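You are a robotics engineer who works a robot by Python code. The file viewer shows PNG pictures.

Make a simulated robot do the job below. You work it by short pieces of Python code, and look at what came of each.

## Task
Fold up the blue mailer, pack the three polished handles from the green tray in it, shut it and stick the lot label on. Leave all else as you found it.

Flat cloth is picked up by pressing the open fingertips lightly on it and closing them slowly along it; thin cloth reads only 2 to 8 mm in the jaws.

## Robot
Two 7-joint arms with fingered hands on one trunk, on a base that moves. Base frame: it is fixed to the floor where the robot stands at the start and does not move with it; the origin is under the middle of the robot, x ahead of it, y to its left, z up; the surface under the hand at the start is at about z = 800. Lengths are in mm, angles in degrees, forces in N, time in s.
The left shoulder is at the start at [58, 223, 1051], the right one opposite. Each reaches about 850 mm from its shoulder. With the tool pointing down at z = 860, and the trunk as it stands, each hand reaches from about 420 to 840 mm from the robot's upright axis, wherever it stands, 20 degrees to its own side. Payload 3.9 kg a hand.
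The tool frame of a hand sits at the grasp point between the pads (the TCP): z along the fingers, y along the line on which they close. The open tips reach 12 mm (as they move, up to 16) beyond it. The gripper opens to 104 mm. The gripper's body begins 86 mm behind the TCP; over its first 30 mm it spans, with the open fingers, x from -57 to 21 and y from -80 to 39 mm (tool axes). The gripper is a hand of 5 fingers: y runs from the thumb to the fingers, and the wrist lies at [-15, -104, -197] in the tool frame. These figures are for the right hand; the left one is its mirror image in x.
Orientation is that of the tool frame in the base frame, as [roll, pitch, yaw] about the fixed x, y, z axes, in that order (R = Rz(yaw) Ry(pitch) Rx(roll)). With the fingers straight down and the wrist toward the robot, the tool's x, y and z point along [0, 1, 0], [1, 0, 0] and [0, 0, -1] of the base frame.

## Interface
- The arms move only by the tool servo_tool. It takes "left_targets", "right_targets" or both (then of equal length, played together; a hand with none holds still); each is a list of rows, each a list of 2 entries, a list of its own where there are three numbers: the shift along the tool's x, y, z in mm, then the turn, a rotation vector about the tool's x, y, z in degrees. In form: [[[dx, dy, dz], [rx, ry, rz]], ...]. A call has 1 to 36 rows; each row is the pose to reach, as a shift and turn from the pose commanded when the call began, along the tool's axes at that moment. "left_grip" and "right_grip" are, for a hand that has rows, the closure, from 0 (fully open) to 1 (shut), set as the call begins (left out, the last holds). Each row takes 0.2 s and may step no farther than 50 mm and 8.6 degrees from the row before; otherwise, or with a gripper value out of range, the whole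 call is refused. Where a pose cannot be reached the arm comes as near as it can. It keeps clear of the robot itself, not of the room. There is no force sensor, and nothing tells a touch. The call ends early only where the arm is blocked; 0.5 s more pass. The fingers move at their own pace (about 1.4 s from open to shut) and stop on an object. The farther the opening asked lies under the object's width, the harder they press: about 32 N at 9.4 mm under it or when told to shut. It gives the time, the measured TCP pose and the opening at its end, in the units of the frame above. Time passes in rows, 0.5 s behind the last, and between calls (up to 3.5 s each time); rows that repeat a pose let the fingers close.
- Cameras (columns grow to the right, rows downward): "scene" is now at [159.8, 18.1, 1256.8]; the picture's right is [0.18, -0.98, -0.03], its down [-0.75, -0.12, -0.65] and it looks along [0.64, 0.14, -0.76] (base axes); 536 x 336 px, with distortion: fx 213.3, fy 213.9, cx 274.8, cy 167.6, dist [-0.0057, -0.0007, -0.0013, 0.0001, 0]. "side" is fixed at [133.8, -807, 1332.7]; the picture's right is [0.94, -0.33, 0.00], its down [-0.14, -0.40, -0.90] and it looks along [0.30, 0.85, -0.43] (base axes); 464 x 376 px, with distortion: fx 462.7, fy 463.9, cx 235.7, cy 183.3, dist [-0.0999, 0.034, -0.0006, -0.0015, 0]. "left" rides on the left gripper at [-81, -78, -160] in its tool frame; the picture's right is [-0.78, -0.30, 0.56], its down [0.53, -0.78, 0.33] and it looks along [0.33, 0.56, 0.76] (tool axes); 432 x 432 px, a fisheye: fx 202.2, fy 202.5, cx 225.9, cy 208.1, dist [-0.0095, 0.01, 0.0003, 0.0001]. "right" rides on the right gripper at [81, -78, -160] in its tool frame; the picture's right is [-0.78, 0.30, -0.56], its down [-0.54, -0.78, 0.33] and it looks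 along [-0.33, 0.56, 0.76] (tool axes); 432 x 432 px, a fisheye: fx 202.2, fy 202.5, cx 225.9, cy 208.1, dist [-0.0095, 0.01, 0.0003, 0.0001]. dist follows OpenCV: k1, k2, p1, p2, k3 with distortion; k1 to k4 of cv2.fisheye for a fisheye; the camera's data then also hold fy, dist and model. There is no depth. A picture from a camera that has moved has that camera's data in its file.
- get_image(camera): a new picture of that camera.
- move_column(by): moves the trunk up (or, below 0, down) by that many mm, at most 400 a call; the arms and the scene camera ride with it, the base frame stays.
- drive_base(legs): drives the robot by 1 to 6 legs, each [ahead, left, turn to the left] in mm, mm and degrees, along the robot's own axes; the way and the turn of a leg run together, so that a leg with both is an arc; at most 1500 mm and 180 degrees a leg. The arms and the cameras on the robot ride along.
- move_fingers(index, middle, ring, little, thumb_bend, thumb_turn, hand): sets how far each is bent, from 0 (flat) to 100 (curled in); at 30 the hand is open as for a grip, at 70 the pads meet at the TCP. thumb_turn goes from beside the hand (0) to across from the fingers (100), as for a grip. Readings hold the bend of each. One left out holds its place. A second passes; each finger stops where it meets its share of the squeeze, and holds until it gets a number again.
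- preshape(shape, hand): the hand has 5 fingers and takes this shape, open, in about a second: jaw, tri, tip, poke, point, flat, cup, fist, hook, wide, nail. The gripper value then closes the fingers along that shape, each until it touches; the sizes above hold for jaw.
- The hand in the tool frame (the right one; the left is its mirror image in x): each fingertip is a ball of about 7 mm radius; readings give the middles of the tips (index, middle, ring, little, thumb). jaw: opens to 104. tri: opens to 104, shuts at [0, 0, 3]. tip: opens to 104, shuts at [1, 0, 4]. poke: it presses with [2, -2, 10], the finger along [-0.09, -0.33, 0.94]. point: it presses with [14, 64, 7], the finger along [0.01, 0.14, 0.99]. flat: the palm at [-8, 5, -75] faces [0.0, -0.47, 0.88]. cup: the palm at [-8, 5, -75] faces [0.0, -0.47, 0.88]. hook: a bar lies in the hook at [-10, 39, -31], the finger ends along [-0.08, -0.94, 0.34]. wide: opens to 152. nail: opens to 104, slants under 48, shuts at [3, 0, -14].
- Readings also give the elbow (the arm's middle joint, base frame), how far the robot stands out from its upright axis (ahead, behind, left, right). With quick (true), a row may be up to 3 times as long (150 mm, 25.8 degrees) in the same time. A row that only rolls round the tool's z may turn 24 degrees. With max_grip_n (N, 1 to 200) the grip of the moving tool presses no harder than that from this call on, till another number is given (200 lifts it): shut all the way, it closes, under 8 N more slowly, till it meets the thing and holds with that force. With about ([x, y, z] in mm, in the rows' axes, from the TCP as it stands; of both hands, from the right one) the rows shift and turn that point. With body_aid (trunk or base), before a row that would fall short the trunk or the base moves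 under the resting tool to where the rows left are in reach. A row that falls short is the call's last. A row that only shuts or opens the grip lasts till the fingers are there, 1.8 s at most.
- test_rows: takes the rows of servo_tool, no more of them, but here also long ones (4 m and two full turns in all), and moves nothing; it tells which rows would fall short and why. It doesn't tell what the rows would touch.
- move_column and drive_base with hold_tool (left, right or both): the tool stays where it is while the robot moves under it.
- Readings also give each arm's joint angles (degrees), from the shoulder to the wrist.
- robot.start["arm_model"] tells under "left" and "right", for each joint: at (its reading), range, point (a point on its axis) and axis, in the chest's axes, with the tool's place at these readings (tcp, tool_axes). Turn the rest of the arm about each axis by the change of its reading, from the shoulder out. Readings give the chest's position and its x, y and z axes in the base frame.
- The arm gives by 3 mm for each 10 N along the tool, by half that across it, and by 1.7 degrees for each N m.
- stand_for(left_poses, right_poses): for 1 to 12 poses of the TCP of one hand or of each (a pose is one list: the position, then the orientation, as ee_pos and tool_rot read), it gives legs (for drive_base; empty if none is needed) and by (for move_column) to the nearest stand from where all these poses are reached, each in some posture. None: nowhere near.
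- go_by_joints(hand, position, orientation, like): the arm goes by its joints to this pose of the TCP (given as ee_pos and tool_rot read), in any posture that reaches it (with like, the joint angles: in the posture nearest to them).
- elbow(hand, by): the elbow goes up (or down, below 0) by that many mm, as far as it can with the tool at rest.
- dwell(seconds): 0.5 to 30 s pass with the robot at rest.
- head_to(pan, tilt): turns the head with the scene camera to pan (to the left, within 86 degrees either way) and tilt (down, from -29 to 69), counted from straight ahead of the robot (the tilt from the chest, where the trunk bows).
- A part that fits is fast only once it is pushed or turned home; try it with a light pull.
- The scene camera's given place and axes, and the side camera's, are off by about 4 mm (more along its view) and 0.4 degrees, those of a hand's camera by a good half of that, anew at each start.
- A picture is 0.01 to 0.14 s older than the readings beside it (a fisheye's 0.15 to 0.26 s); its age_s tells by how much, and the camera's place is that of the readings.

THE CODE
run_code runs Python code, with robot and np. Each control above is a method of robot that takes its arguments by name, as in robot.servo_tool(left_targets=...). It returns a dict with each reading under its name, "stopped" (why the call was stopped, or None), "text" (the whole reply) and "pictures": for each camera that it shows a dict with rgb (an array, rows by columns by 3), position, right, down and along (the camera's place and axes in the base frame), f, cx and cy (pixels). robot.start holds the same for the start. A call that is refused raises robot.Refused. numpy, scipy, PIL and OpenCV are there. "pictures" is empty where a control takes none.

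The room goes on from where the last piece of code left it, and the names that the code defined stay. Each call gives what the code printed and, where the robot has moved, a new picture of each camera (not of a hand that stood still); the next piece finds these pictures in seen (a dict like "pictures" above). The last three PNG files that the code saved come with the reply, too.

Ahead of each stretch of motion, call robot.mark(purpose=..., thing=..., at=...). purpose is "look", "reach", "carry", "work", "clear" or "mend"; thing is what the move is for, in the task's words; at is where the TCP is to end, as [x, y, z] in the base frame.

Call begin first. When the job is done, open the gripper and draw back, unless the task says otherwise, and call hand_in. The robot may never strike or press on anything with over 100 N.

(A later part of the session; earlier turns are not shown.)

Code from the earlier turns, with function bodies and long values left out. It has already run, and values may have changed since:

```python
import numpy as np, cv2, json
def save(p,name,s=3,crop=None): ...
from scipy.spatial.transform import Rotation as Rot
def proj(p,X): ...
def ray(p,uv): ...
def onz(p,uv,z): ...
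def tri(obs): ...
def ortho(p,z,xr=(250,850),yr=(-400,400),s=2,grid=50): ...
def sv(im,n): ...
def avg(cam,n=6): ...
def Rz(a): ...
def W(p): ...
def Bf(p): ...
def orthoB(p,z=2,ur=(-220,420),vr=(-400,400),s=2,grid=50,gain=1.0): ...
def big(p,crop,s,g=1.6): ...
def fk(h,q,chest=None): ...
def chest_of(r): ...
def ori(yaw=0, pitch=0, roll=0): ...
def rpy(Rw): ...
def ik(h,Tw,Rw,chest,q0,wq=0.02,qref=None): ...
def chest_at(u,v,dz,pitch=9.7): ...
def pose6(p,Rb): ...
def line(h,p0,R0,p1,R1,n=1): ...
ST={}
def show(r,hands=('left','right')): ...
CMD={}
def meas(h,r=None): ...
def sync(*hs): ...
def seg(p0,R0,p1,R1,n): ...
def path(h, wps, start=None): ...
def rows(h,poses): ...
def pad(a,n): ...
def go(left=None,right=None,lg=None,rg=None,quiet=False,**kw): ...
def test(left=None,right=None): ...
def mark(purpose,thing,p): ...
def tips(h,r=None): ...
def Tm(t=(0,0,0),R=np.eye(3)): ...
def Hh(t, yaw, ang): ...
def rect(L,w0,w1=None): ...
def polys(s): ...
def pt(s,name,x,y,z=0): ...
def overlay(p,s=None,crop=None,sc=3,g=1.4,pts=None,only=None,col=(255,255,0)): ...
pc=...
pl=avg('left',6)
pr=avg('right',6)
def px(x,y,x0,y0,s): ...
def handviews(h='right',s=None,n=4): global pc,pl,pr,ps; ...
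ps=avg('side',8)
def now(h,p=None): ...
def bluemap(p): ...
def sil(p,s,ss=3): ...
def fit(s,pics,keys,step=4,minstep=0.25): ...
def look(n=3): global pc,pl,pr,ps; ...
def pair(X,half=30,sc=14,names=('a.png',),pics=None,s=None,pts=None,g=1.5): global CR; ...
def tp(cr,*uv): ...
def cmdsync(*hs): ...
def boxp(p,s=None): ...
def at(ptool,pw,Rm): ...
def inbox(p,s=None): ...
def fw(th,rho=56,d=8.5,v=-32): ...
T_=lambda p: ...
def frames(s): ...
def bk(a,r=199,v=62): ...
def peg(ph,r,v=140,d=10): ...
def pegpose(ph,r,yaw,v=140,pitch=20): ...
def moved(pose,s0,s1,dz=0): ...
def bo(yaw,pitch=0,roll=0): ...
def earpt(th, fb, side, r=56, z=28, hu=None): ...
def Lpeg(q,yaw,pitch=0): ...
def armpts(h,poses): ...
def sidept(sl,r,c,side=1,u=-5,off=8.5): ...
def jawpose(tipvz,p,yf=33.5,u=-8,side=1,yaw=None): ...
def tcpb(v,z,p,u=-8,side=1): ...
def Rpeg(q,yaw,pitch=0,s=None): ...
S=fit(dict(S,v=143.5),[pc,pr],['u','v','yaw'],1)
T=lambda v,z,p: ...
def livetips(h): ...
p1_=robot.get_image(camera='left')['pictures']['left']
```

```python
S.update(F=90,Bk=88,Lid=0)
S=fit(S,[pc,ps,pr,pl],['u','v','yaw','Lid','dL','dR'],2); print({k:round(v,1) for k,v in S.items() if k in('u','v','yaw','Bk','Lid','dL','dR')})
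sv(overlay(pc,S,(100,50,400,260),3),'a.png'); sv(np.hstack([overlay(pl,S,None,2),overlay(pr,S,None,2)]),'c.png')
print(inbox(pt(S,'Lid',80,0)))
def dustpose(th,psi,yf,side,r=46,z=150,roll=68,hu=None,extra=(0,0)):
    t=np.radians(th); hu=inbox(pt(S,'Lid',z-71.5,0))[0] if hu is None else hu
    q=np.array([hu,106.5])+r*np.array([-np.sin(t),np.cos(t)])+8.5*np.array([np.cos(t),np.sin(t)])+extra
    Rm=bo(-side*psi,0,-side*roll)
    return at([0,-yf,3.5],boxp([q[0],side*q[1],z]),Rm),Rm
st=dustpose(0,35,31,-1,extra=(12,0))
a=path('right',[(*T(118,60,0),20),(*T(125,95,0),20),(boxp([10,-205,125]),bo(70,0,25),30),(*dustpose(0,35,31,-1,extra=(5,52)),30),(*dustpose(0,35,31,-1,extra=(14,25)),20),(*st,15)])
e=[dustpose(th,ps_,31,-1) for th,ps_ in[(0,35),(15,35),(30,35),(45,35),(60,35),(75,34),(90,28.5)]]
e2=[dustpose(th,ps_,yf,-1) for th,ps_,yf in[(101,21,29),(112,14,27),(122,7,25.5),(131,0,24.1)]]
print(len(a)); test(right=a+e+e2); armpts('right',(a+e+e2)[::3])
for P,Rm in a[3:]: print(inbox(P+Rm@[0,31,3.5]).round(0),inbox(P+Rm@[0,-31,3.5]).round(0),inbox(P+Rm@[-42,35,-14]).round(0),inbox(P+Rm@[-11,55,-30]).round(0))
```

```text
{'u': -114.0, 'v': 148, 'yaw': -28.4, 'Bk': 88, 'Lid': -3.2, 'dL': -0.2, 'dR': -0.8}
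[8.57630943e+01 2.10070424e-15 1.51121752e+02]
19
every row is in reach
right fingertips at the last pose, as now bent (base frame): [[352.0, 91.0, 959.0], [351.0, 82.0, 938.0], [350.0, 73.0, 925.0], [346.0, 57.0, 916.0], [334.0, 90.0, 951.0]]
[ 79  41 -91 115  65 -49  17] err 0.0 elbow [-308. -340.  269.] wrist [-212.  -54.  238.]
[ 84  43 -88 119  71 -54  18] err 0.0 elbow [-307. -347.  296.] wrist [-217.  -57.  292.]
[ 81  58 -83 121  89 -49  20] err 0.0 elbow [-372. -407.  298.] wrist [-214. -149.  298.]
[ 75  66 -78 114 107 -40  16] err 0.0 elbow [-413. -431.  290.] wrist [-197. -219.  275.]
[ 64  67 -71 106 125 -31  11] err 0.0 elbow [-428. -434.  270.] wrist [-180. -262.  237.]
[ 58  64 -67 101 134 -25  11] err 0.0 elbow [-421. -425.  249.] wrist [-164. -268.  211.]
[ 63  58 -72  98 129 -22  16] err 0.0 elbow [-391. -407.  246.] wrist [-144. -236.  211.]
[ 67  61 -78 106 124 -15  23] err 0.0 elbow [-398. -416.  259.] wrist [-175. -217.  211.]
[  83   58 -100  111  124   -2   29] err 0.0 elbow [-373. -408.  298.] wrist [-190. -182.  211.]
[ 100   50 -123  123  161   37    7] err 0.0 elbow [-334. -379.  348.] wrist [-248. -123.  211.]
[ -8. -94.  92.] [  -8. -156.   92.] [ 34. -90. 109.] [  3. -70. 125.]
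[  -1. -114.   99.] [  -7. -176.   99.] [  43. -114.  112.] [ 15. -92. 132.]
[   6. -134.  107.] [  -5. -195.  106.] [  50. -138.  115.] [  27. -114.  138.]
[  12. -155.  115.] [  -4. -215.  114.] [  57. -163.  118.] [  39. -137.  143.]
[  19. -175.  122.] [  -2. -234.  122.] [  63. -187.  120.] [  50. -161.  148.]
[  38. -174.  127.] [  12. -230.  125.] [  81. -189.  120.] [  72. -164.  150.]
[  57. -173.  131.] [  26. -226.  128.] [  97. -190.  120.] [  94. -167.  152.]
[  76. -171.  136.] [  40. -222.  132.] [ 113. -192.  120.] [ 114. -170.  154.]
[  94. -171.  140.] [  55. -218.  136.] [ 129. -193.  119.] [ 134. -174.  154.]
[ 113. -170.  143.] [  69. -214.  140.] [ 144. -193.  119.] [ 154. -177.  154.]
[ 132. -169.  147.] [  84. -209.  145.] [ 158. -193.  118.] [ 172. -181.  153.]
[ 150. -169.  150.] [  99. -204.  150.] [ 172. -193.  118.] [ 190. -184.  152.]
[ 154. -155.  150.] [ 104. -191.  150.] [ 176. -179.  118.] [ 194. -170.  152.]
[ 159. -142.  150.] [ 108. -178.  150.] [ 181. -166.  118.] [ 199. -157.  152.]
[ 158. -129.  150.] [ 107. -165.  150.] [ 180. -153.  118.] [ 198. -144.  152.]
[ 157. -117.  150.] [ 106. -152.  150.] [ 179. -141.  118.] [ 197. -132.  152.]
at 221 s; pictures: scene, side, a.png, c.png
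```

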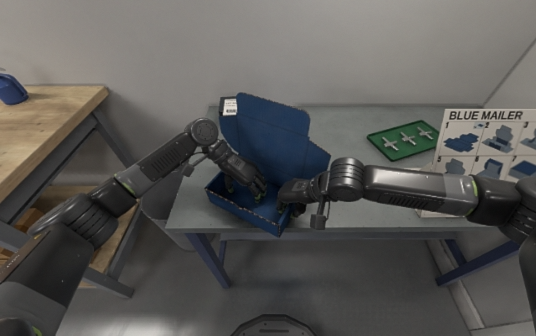

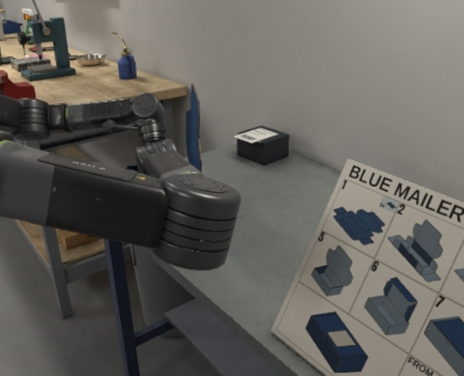

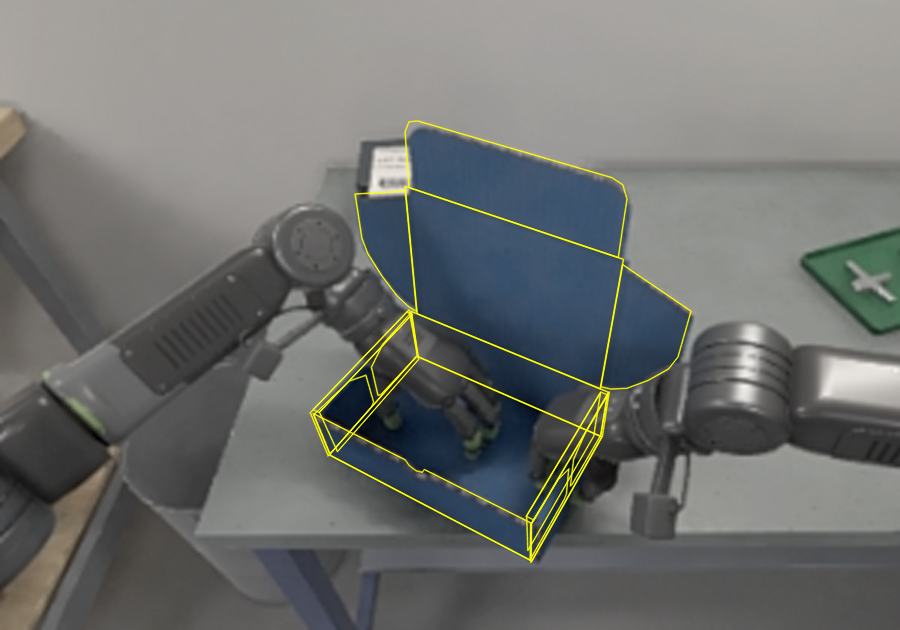

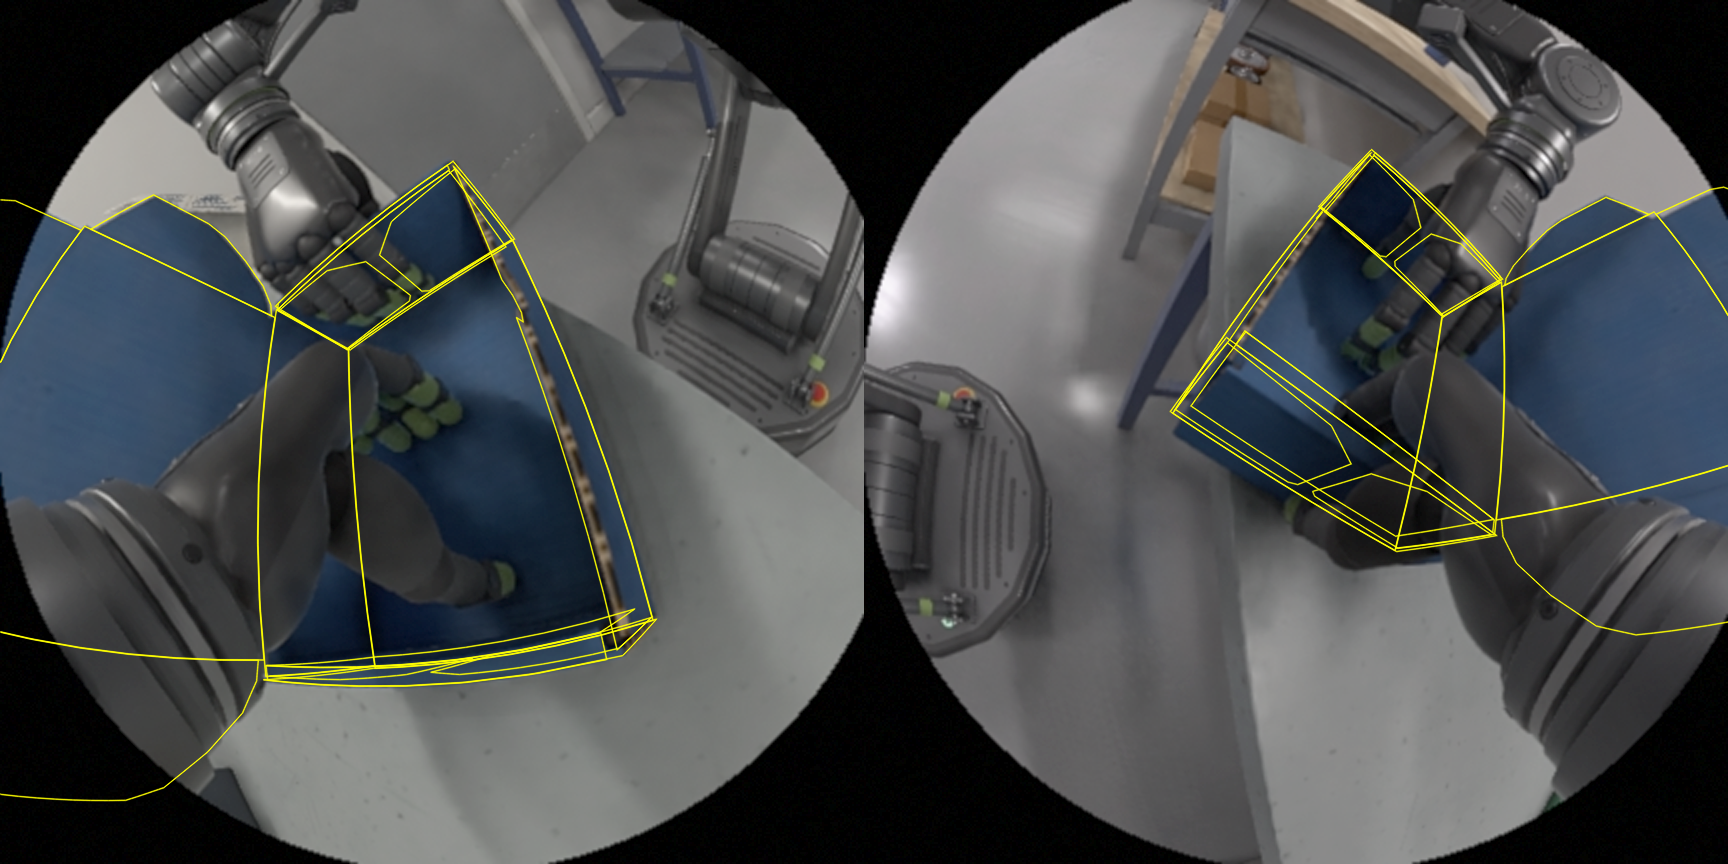

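```python
S.update(v=143.5,yaw=-28,u=-114.5,Lid=-2.5,dL=0,dR=0)
RL_=54
D_=lambda th,ps_,yf,**k:dustpose(th,ps_,yf,-1,roll=RL_,**k)
st=D_(0,35,31,extra=(12,0))
a=path('right',[(*T(118,60,0),20),(*T(125,95,0),20),(boxp([15,-225,125]),bo(65,0,22),35),(*D_(0,35,31,extra=(-5,66)),35),(*D_(0,35,31,extra=(14,30)),22),(*st,16)])
e=[D_(th,ps_,31) for th,ps_ in[(0,35),(15,35),(30,35),(45,35),(60,35),(75,34),(90,28.5)]]
e2=[D_(th,ps_,yf) for th,ps_,yf in[(101,22,29),(112,16,27),(122,10,25.5),(131,5,24.3)]]
print(len(a)); test(right=a+e+e2); armpts('right',(a+e+e2)[::3]+e2[-2:])
for P,Rm in a[5:]+e2[-1:]: print(inbox(P+Rm@[0,31,3.5]).round(0),inbox(P+Rm@[0,-31,3.5]).round(0),inbox(P+Rm@[-42,35,-14]).round(0),inbox(P+Rm@[6,50,-30]).round(0))
```

```text
19
every row is in reach
right fingertips at the last pose, as now bent (base frame): [[353.0, 92.0, 958.0], [352.0, 79.0, 940.0], [352.0, 67.0, 929.0], [349.0, 49.0, 924.0], [335.0, 88.0, 951.0]]
[ 79  42 -91 116  65 -49  17] err 0.0 elbow [-309. -342.  269.] wrist [-212.  -57.  238.]
[ 84  44 -88 119  72 -54  17] err 0.0 elbow [-310. -350.  296.] wrist [-216.  -62.  292.]
[ 83  59 -85 123  82 -50  23] err 0.0 elbow [-372. -408.  302.] wrist [-226. -142.  299.]
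[ 80  70 -82 122  94 -43  25] err 0.0 elbow [-427. -439.  307.] wrist [-227. -212.  296.]
[ 75  71 -80 114 105 -33  26] err 0.0 elbow [-437. -443.  300.] wrist [-202. -252.  273.]
[ 73  67 -79 106 110 -26  32] err 0.0 elbow [-420. -434.  289.] wrist [-175. -258.  256.]
[ 77  59 -82 102 103 -26  40] err 0.0 elbow [-379. -410.  284.] wrist [-145. -219.  256.]
[ 77  61 -84 110  90 -23  54] err 0.0 elbow [-387. -416.  287.] wrist [-176. -201.  256.]
[ 74  58 -80 114  71 -26  73] err 0.0 elbow [-376. -406.  273.] wrist [-192. -166.  256.]
[ 59  51 -66 124  31 -48 112] err 0.0 elbow [-371. -381.  218.] wrist [-237. -112.  256.]
[ 57  48 -65 126  24 -56 118] err 0.0 elbow [-364. -369.  204.] wrist [-248.  -93.  256.]
[ 57  45 -64 126  19 -63 123] err 0.0 elbow [-356. -356.  194.] wrist [-255.  -77.  256.]
[   6. -134.  104.] [  -5. -195.  103.] [  50. -138.  115.] [   8. -116.  139.]
[  13. -155.  110.] [  -3. -215.  109.] [  57. -163.  118.] [  20. -138.  145.]
[  20. -175.  116.] [  -1. -234.  115.] [  64. -187.  120.] [  31. -160.  150.]
[  27. -196.  122.] [   1. -253.  122.] [  70. -212.  122.] [  41. -182.  155.]
[  46. -194.  127.] [  15. -247.  126.] [  87. -213.  123.] [  64. -183.  160.]
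[  65. -191.  132.] [  29. -242.  130.] [ 104. -213.  124.] [  86. -184.  164.]
[  83. -189.  137.] [  44. -236.  135.] [ 120. -214.  125.] [ 107. -185.  168.]
[ 102. -187.  142.] [  58. -230.  139.] [ 135. -214.  126.] [ 128. -187.  171.]
[ 121. -185.  146.] [  73. -225.  145.] [ 150. -213.  126.] [ 148. -189.  173.]
[ 139. -183.  150.] [  88. -219.  150.] [ 164. -212.  126.] [ 168. -191.  175.]
[ 148. -165.  150.] [  98. -201.  150.] [ 174. -194.  126.] [ 177. -173.  175.]
[ 158. -147.  150.] [ 107. -182.  150.] [ 183. -176.  126.] [ 187. -155.  175.]
[ 157. -132.  150.] [ 106. -168.  150.] [ 182. -161.  126.] [ 186. -140.  175.]
[ 156. -117.  150.] [ 105. -153.  150.] [ 181. -146.  126.] [ 185. -125.  175.]
[ 99. -78. 150.] [ 38. -83. 150.] [ 107. -116.  126.] [ 120. -100.  175.]
at 221 s; pictures: scene, side
```

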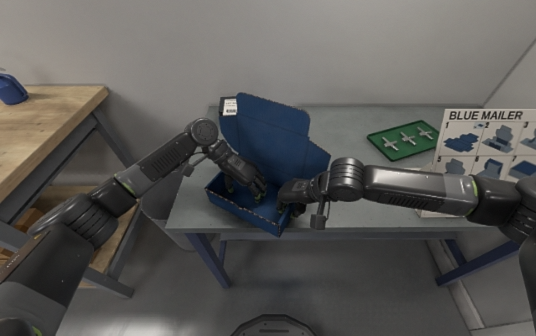

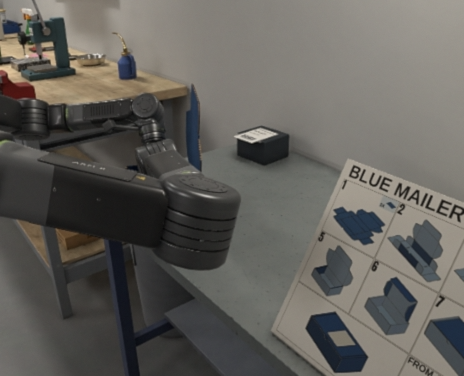

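```python
a=[CMD['right']]*2+path('right',[(*T(118,60,0),20),(*T(125,95,0),20),(boxp([15,-235,125]),bo(65,0,22),37),(*D_(0,35,31,extra=(-5,76)),35),(*D_(0,35,31,extra=(15,32)),25),(*st,17)])
pLh=CMD['left'][0].copy(); pLh[2]=5.5
b=[CMD['left']]*8+path('left',[(pLh,None,1)])
mark('reach','blue mailer (right dust flap)',st[0])
r=go(left=b,right=a,rg=0.55,max_grip_n=200)
look(3)
S=fit(S,[pc,ps,pr],['u','v','yaw','Lid','dR'],1); print({k:round(v,1) for k,v in S.items() if k in('u','v','yaw','Bk','Lid','dL','dR')})
print(np.round(inbox(tips('right')),0).tolist(),inbox(pt(S,'Lid',80,0)))
sv(overlay(ps,S,(80,60,340,300),3),'b.png'); sv(overlay(pc,S,(100,50,400,260),3),'a.png'); sv(np.hstack([overlay(pl,S,None,2),overlay(pr,S,None,2)]),'c.png')
```

```text
{'stopped': None, 'clock': 226.9, 'robot x, y, heading': [-146.2, -21.6, 18.0], 'chest position': [-156.0, -24.8, 1142.0], 'head pan, tilt': [0.0, 44.0]}
left B [-105.   182.    13.6] z [ 0.01 -0.01 -1.  ] y [-0.33 -0.94  0.01] gap 77.7 jaw q [ 62  28 -59  76  95 -83 -72] elbow [-306  452  192]
right B [-63.4 -39.9 149.3] z [-0.1   0.8  -0.59] y [ 0.99  0.12 -0.  ] gap 46.9 jaw q [ 78  60 -84 102 105 -25  39] elbow [-382 -408  292]
   left meas-cmd [ 0.5 -0.7  8.1] rot [-0.5 -0.3 -0. ]
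   right meas-cmd [-1.2 -0.4 -2.8] rot [-0.2  0.2  0. ]
{'u': -117.0, 'v': 143.2, 'yaw': -27.8, 'Bk': 88, 'Lid': -3.0, 'dL': 0, 'dR': 4.8}
[[154.0, -114.0, 152.0], [160.0, -123.0, 137.0], [167.0, -132.0, 127.0], [180.0, -146.0, 122.0], [106.0, -153.0, 147.0]] [ 8.54154242e+01 -1.67138311e-15  1.51152934e+02]
at 227 s; pictures: scene, right, side, b.png, a.png, c.png
```

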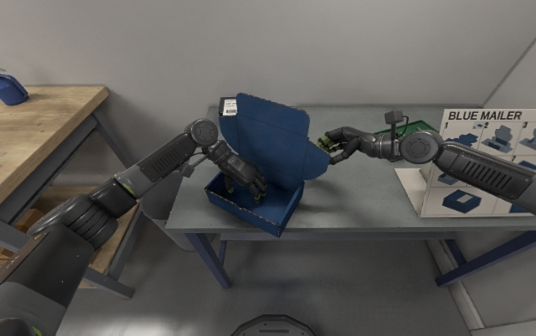

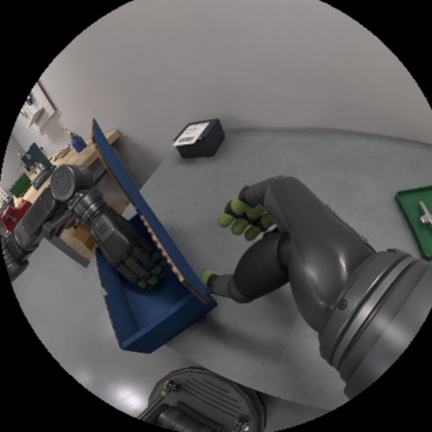

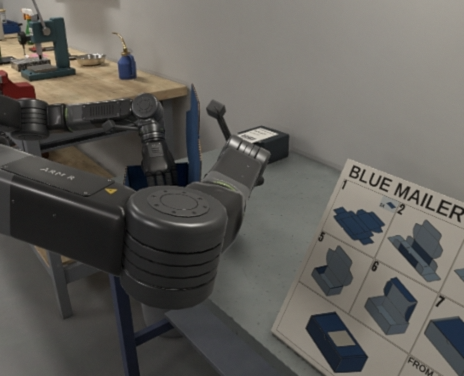

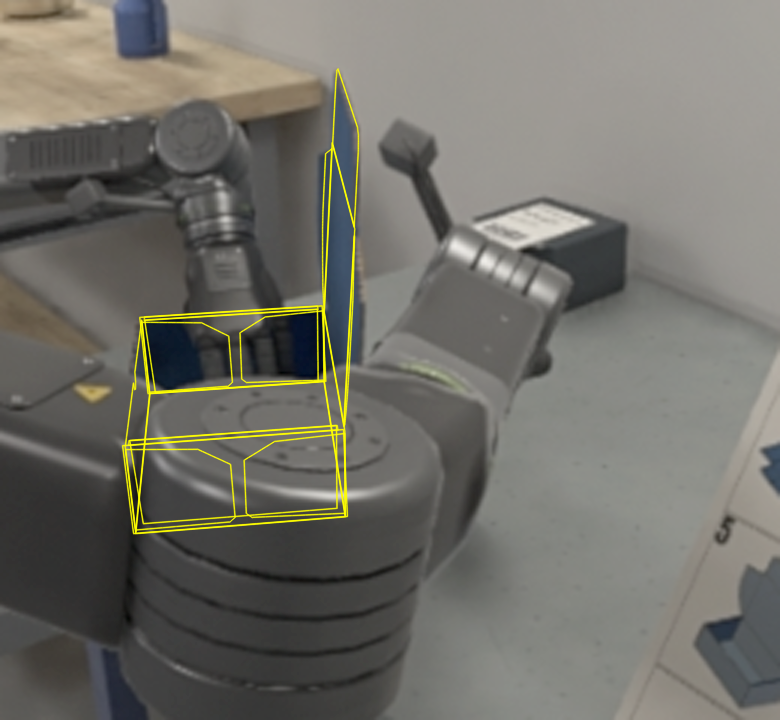

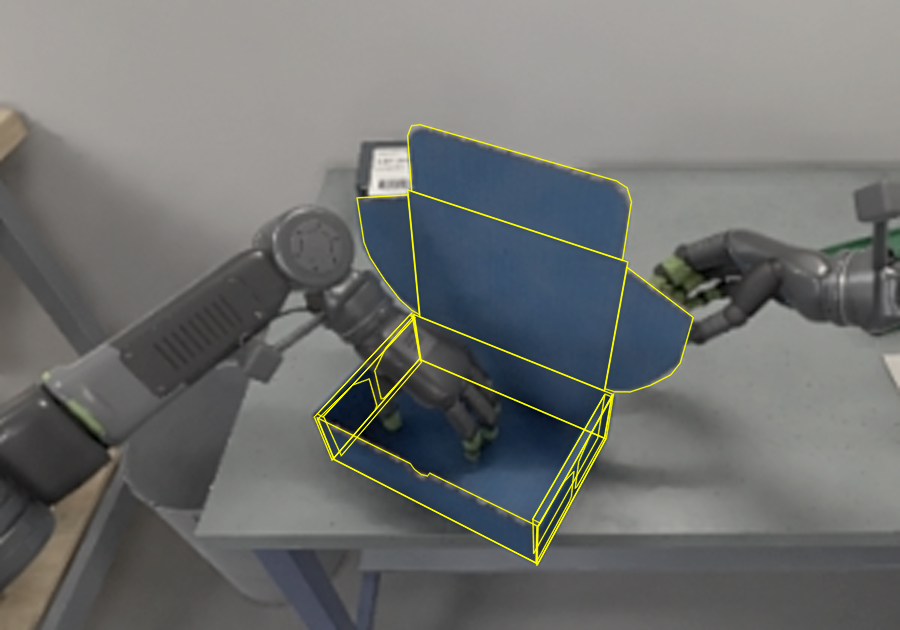

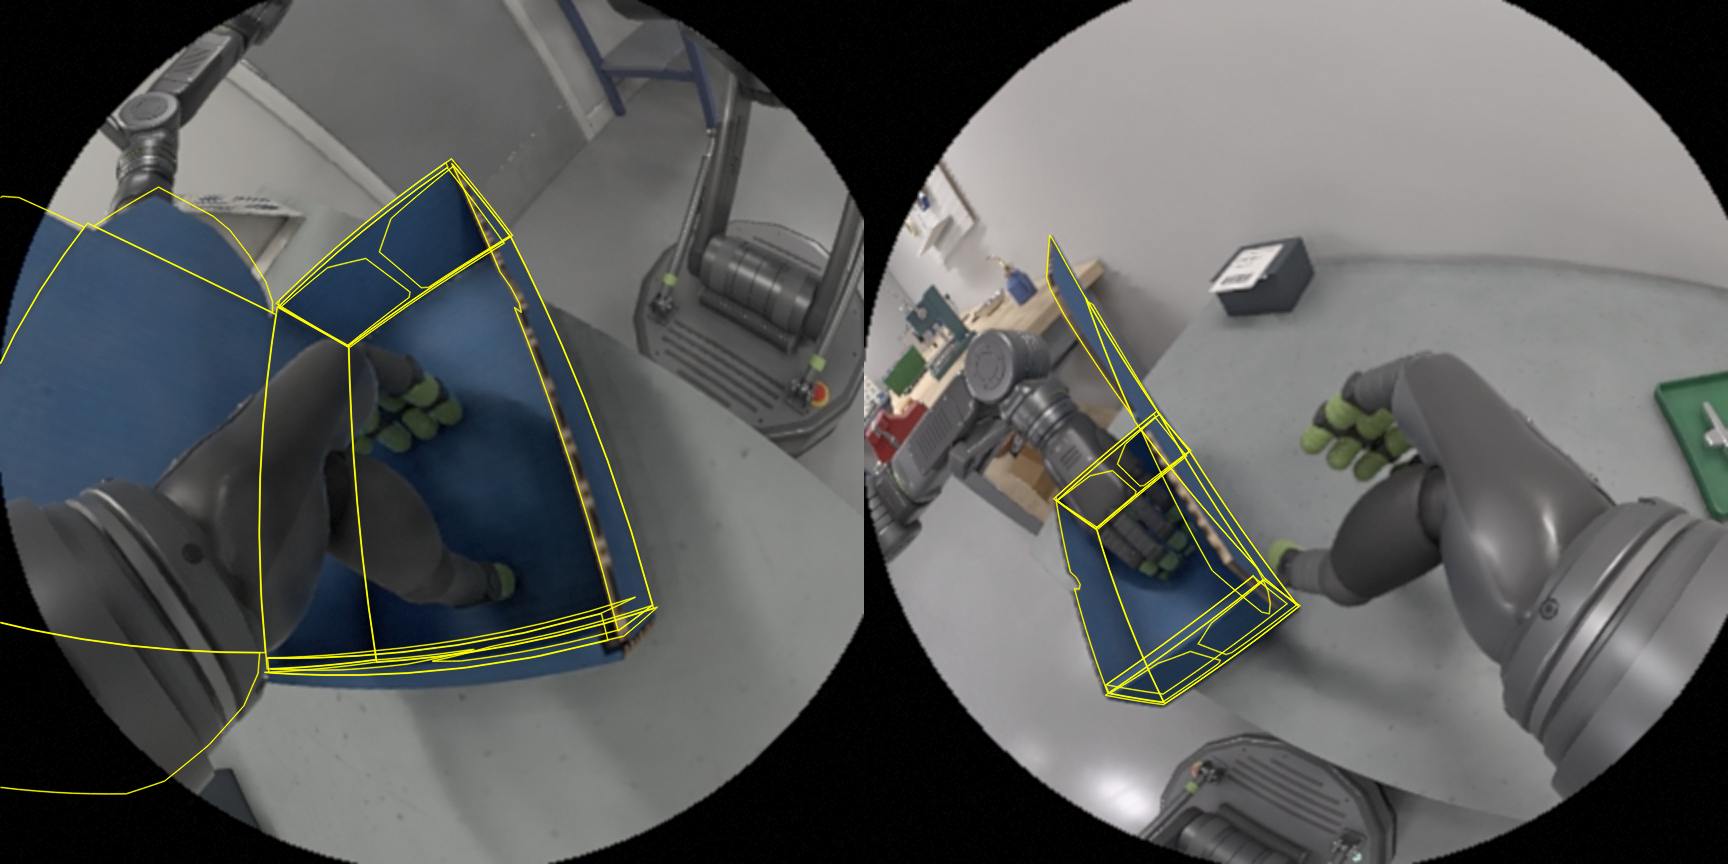

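```python
KEEP={'r227':pr,'c227':pc,'s227':ps}
S.update(u=-116,dR=0)
e=[D_(th,ps_,31) for th,ps_ in[(0,35),(15,35),(30,35),(45,35),(60,35),(75,34),(90,28.5)]]
mark('work','blue mailer (right dust flap)',e[-1][0])
r=go(right=e)
look(3)
S2=fit(dict(S,dR=85),[pc,ps,pr],['u','v','yaw','Lid','dR'],2); print({k:round(v,1) for k,v in S2.items() if k in('u','v','yaw','Bk','Lid','dL','dR')})
print(np.round(inbox(tips('right')),0).tolist())
sv(overlay(pc,S2,(100,50,400,260),3),'a.png'); sv(np.hstack([overlay(pl,S2,None,2),overlay(pr,S2,None,2)]),'c.png')
```

```text
{'stopped': None, 'clock': 228.8, 'robot x, y, heading': [-146.2, -21.6, 18.0], 'chest position': [-157.6, -25.7, 1141.9], 'head pan, tilt': [0.0, 44.0]}
right B [-102.3   15.8  150.9] z [-0.01  0.8  -0.6 ] y [ 1.    0.01 -0.01] gap 47.5 jaw q [ 76  58 -84 117  53 -28  94] elbow [-373 -400  281]
   right meas-cmd [ 1.6 -5.  -1.2] rot [-0.6  0.3  0.1]
{'u': -123.8, 'v': 148.0, 'yaw': -30.9, 'Bk': 88, 'Lid': 23.2, 'dL': 0, 'dR': 65}
[[95.0, -86.0, 153.0], [100.0, -96.0, 139.0], [106.0, -106.0, 129.0], [118.0, -120.0, 124.0], [43.0, -122.0, 147.0]]
at 230 s; pictures: scene, right, side, a.png, c.png
```

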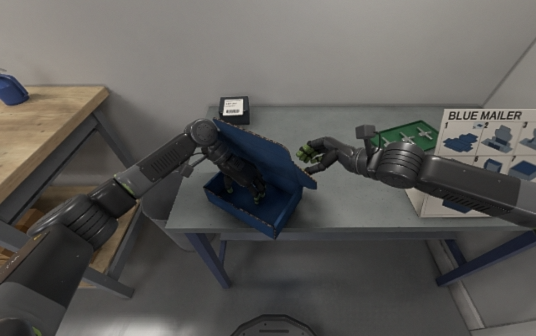

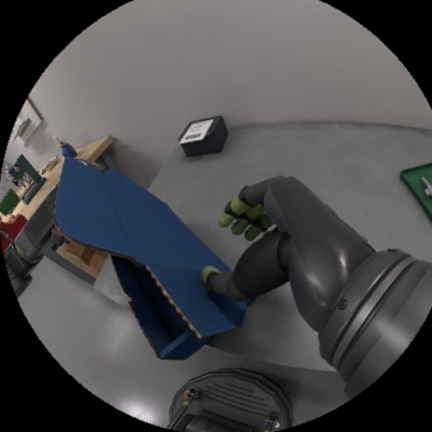

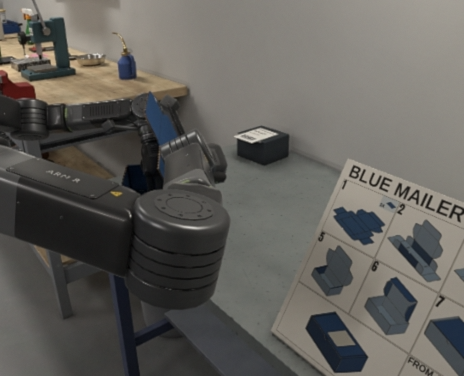

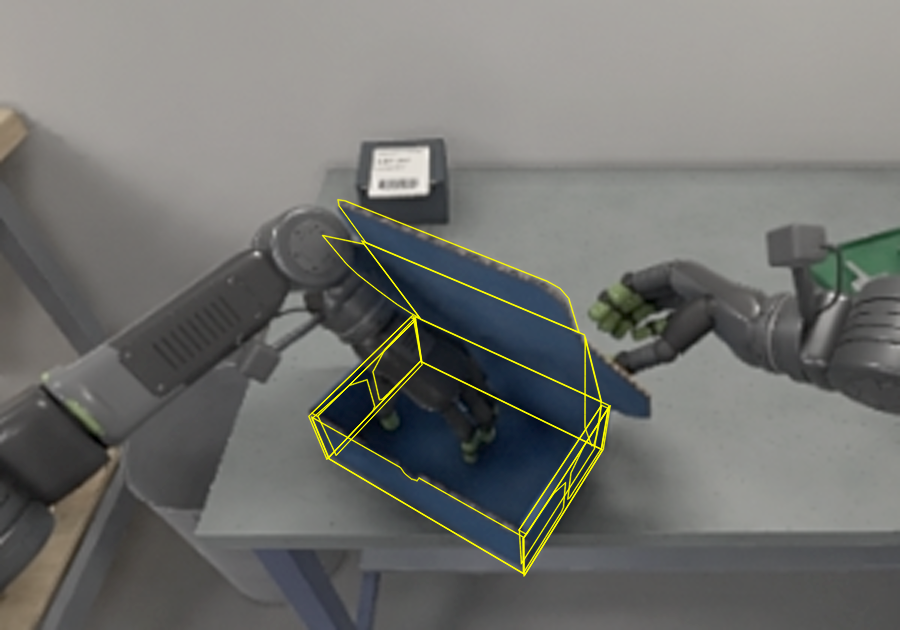

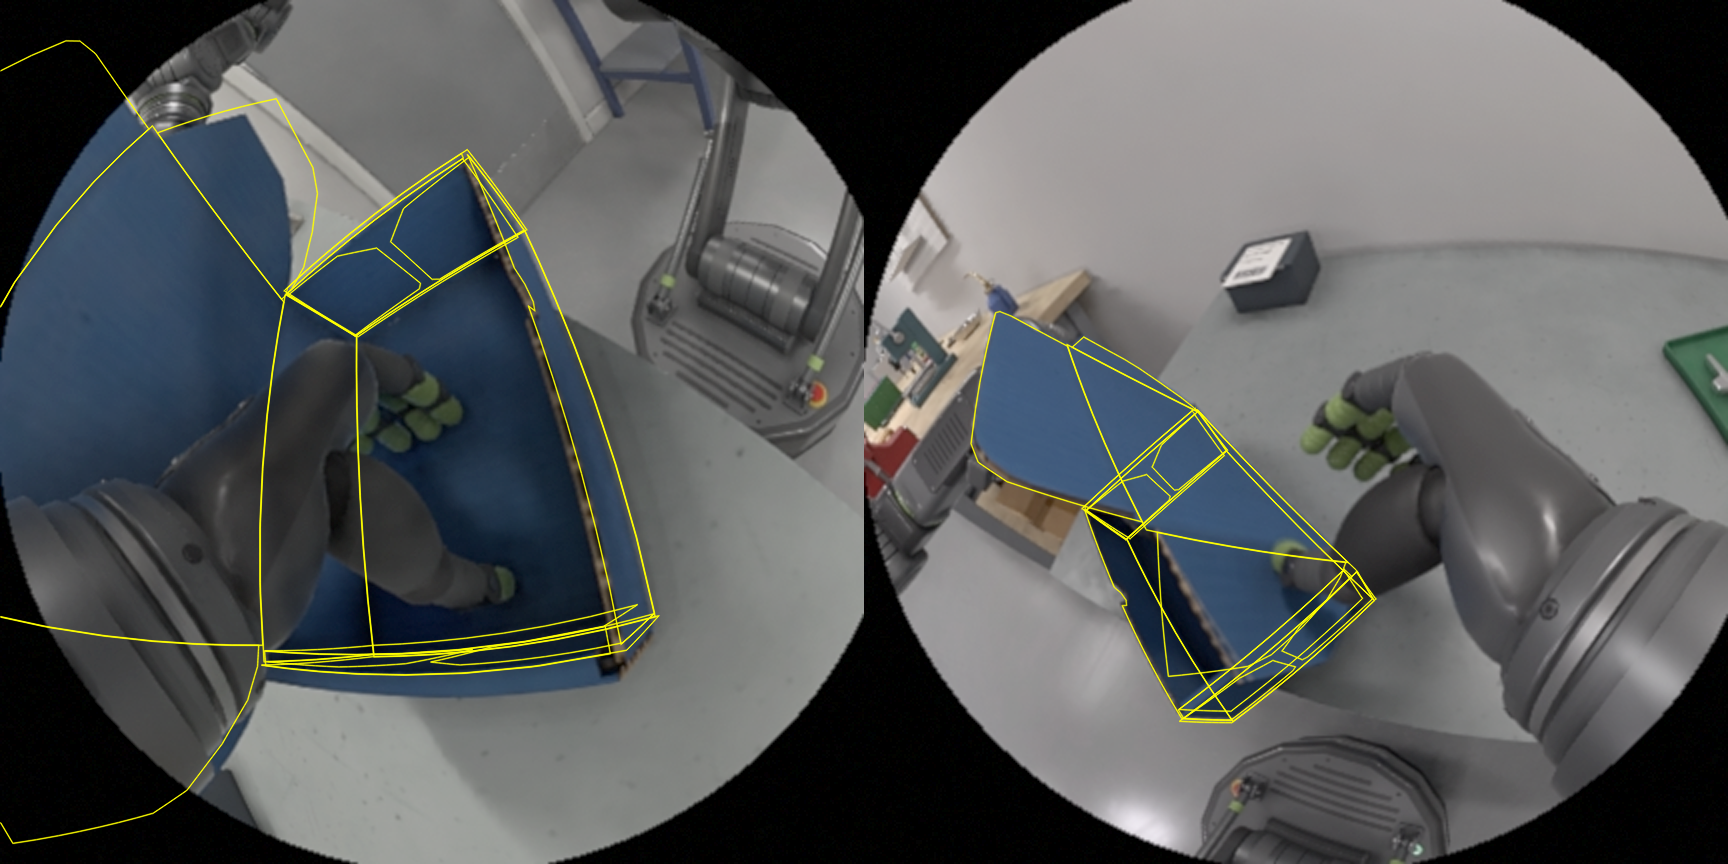

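```python
S2=fit(dict(S2,dR=15),[pc,ps,pr],['u','v','yaw','Lid','dR','dL'],2); print({k:round(v,1) for k,v in S2.items() if k in('u','v','yaw','Bk','Lid','dL','dR')})
def infr(X,name,s=None):
    M=frames(s or S)[name][0]; return (np.linalg.inv(M)@np.c_[np.atleast_2d(X),np.ones(len(np.atleast_2d(X)))].T).T[:,:3]
print(infr(tips('right'),'dR',S2).round(0).tolist()); print(infr(tips('right'),'Lid',S2).round(0).tolist())
pw=meas('left')[0]+meas('left')[1]@[15,-104,-197]; print('left wrist in lid frame',infr(pw,'Lid',S2).round(0), infr(meas('left')[0]+meas('left')[1]@[55,0,-75],'Lid',S2).round(0))
sv(overlay(pc,S2,(170,90,380,260),5),'a.png'); sv(np.hstack([overlay(pl,S2,None,2),overlay(pr,S2,None,2)]),'c.png'); sv(overlay(ps,None,(90,70,240,220),6),'b.png')
```

```text
{'u': -122.8, 'v': 150.0, 'yaw': -30.7, 'Bk': 88, 'Lid': 23.2, 'dL': -0.2, 'dR': 13.0}
[[-35.0, 65.0, -51.0], [-26.0, 50.0, -53.0], [-17.0, 38.0, -58.0], [-6.0, 29.0, -70.0], [13.0, 77.0, -12.0]]
[[65.0, -83.0, -58.0], [50.0, -93.0, -58.0], [38.0, -103.0, -60.0], [29.0, -117.0, -70.0], [77.0, -122.0, -9.0]]
left wrist in lid frame [[161. 144.  31.]] [[27. 48. 19.]]
at 230 s; pictures: a.png, c.png, b.png
```

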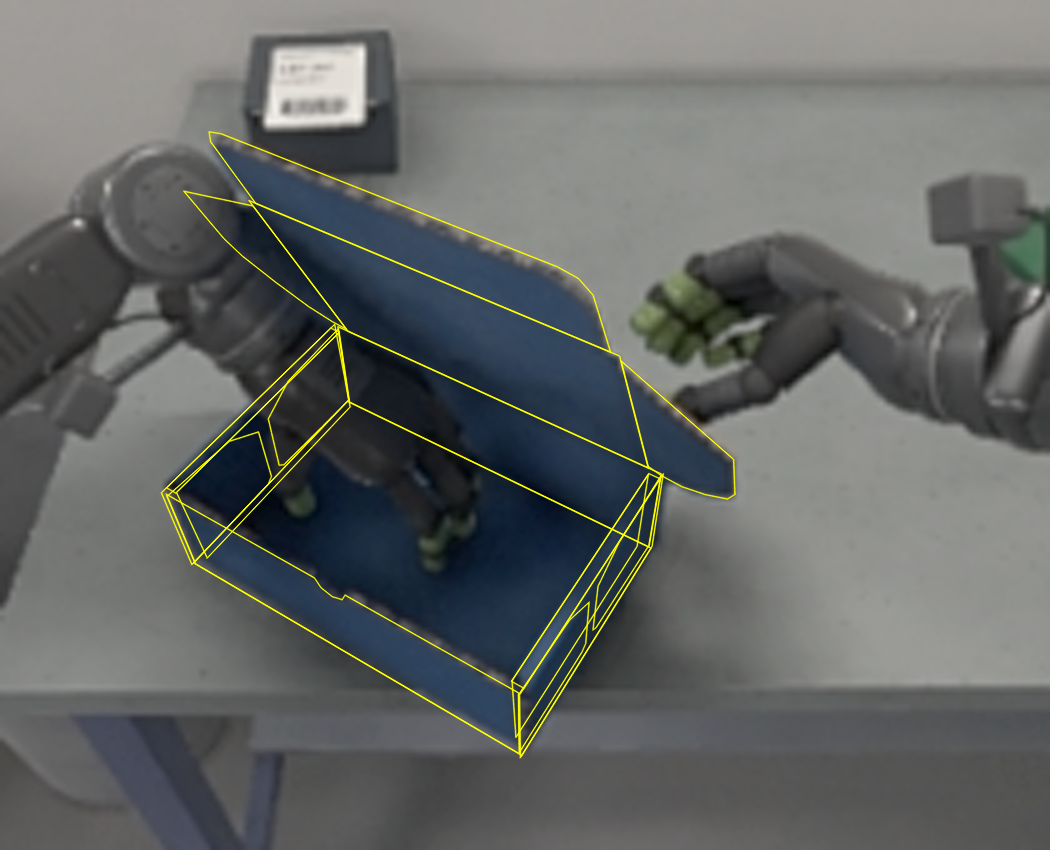

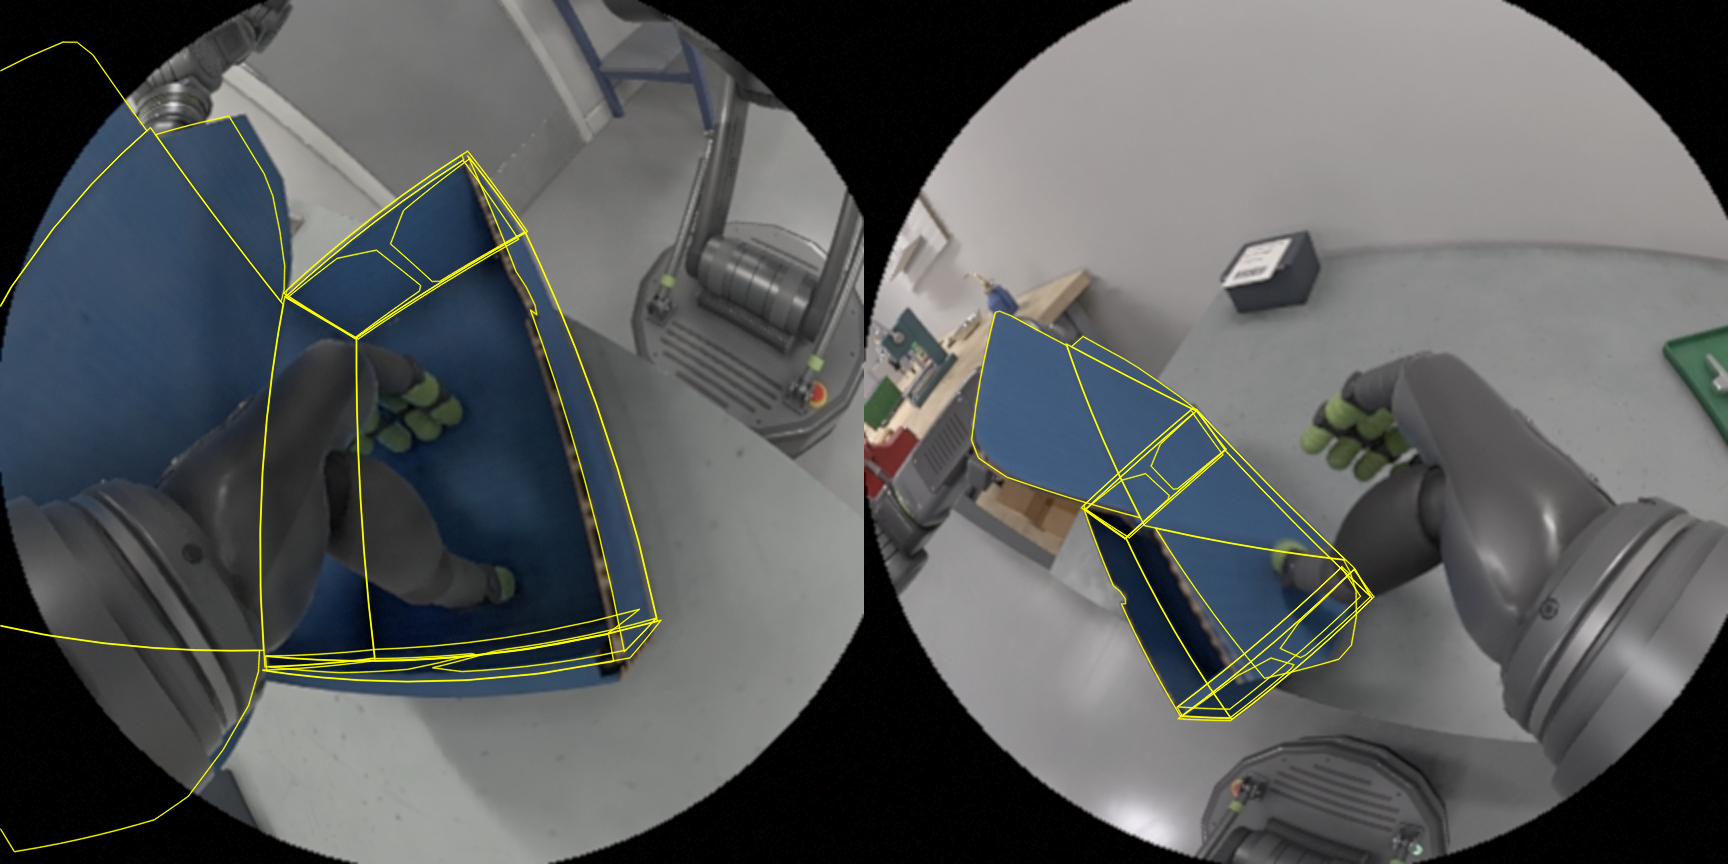

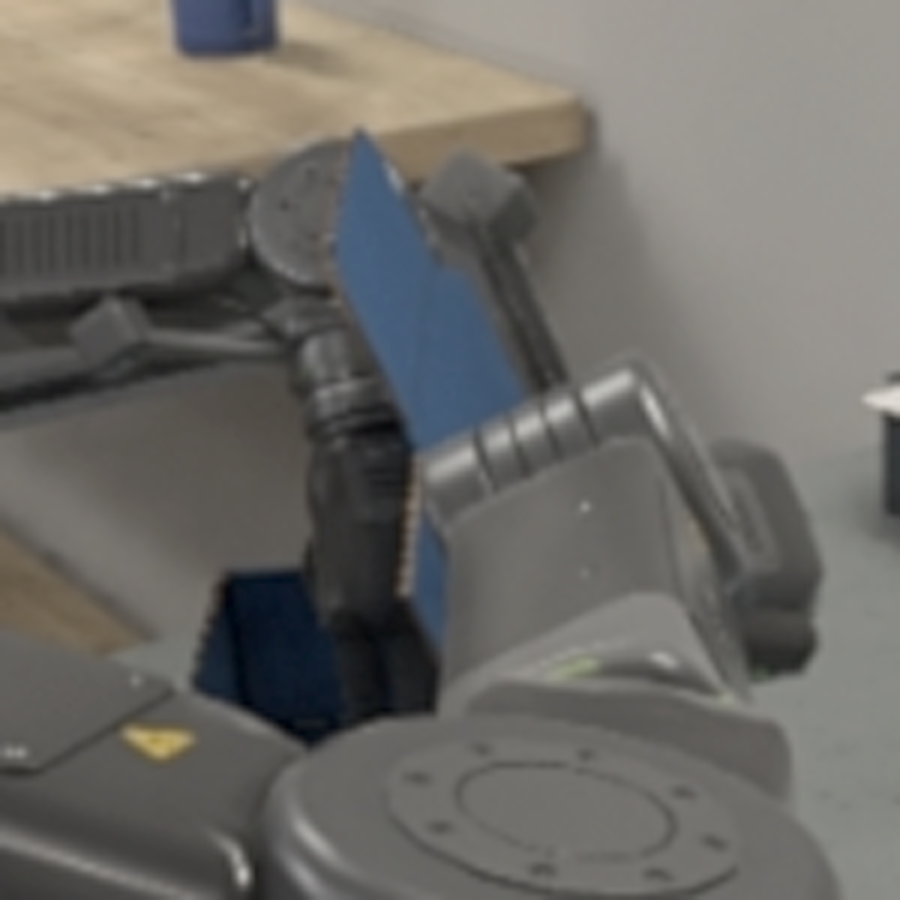

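```python
S.update(u=-121,v=147,yaw=-30.3,Lid=5,dR=3)
pH,RH=CMD['left']; piv=pH+RH@[5,0,5]
def rolled(ang):
    Rm=Rot.from_rotvec(-RH[:,1]*np.radians(ang)).as_matrix()@RH
    return piv-Rm@[5,0,5],Rm
print(inbox(rolled(12)[0]+rolled(12)[1]@[15,-104,-197]).round(0),inbox(pH+RH@[15,-104,-197]).round(0))
a=path('right',[(*D_(0,35,31,r=30,extra=(6,0)),14),(*D_(0,35,31,r=48,extra=(12,0)),12)])
b=[CMD['left']]*1+[rolled(x) for x in(2,4,6,8,10,12)]
test(left=b,right=a); print(len(a),len(b))
```

```text
[ 31. 152. 196.] [-10. 144. 202.]
every row is in reach
left fingertips at the last pose, as now bent (base frame): [[278.0, 173.0, 804.0], [293.0, 174.0, 802.0], [312.0, 171.0, 801.0], [329.0, 170.0, 813.0], [288.0, 267.0, 803.0]]
right fingertips at the last pose, as now bent (base frame): [[395.0, 35.0, 954.0], [400.0, 26.0, 939.0], [405.0, 15.0, 929.0], [413.0, -2.0, 924.0], [342.0, 11.0, 952.0]]
6 7
at 230 s; pictures: scene, side
```

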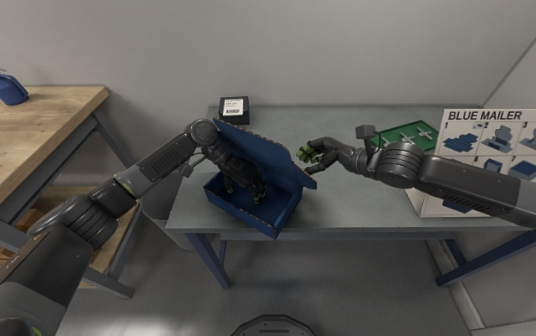

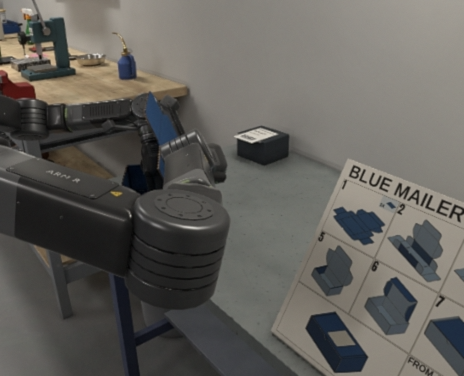

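```python
mark('mend','blue mailer (right dust flap)',a[-1][0])
r=go(left=b,right=a)
look(3)
S=fit(S,[pc,ps,pr],['u','v','yaw','Lid','dR'],2); print({k:round(v,1) for k,v in S.items() if k in('u','v','yaw','Bk','Lid','dL','dR')})
print(infr(tips('right'),'dR').round(0).tolist()); print(np.round(inbox(tips('left')),0).tolist())
pw=meas('left')[0]+meas('left')[1]@[15,-104,-197]; print('left wrist in lid frame',infr(pw,'Lid').round(0))
sv(overlay(pc,S,(170,70,380,260),5),'a.png'); sv(np.hstack([overlay(pl,S,None,2),overlay(pr,S,None,2)]),'c.png')
```

```text
{'stopped': None, 'clock': 231.3, 'robot x, y, heading': [-146.2, -21.6, 18.0], 'chest position': [-157.3, -24.9, 1141.4], 'head pan, tilt': [0.0, 44.0]}
left B [-103.8  181.1   15.1] z [-0.19  0.05 -0.98] y [-0.33 -0.94  0.02] gap 77.3 jaw q [ 66  21 -61  61  98 -93 -72] elbow [-284  416  204]
right B [-85.8 -34.1 149.8] z [-0.07  0.81 -0.59] y [ 1.    0.08 -0.  ] gap 46.9 jaw q [ 86  62 -95 109  92 -18  55] elbow [-388 -418  315]
   left meas-cmd [ 0.6 -1.2  8.7] rot [-1.3 -0.3 -0.1]
   right meas-cmd [ 0.1  0.4 -2.3] rot [-0.1  0.2  0. ]
{'u': -121.0, 'v': 148.8, 'yaw': -30.8, 'Bk': 88, 'Lid': 8.2, 'dL': 0, 'dR': 13.8}
[[-8.0, 73.0, -75.0], [-1.0, 58.0, -82.0], [7.0, 47.0, -90.0], [17.0, 41.0, -104.0], [40.0, 74.0, -38.0]]
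[[1.0, -9.0, 13.0], [15.0, -6.0, 11.0], [34.0, -4.0, 11.0], [50.0, 0.0, 22.0], [-10.0, 83.0, 11.0]]
left wrist in lid frame [[136. 153.  35.]]
at 231 s; pictures: scene, right, left, side, a.png, c.png
```

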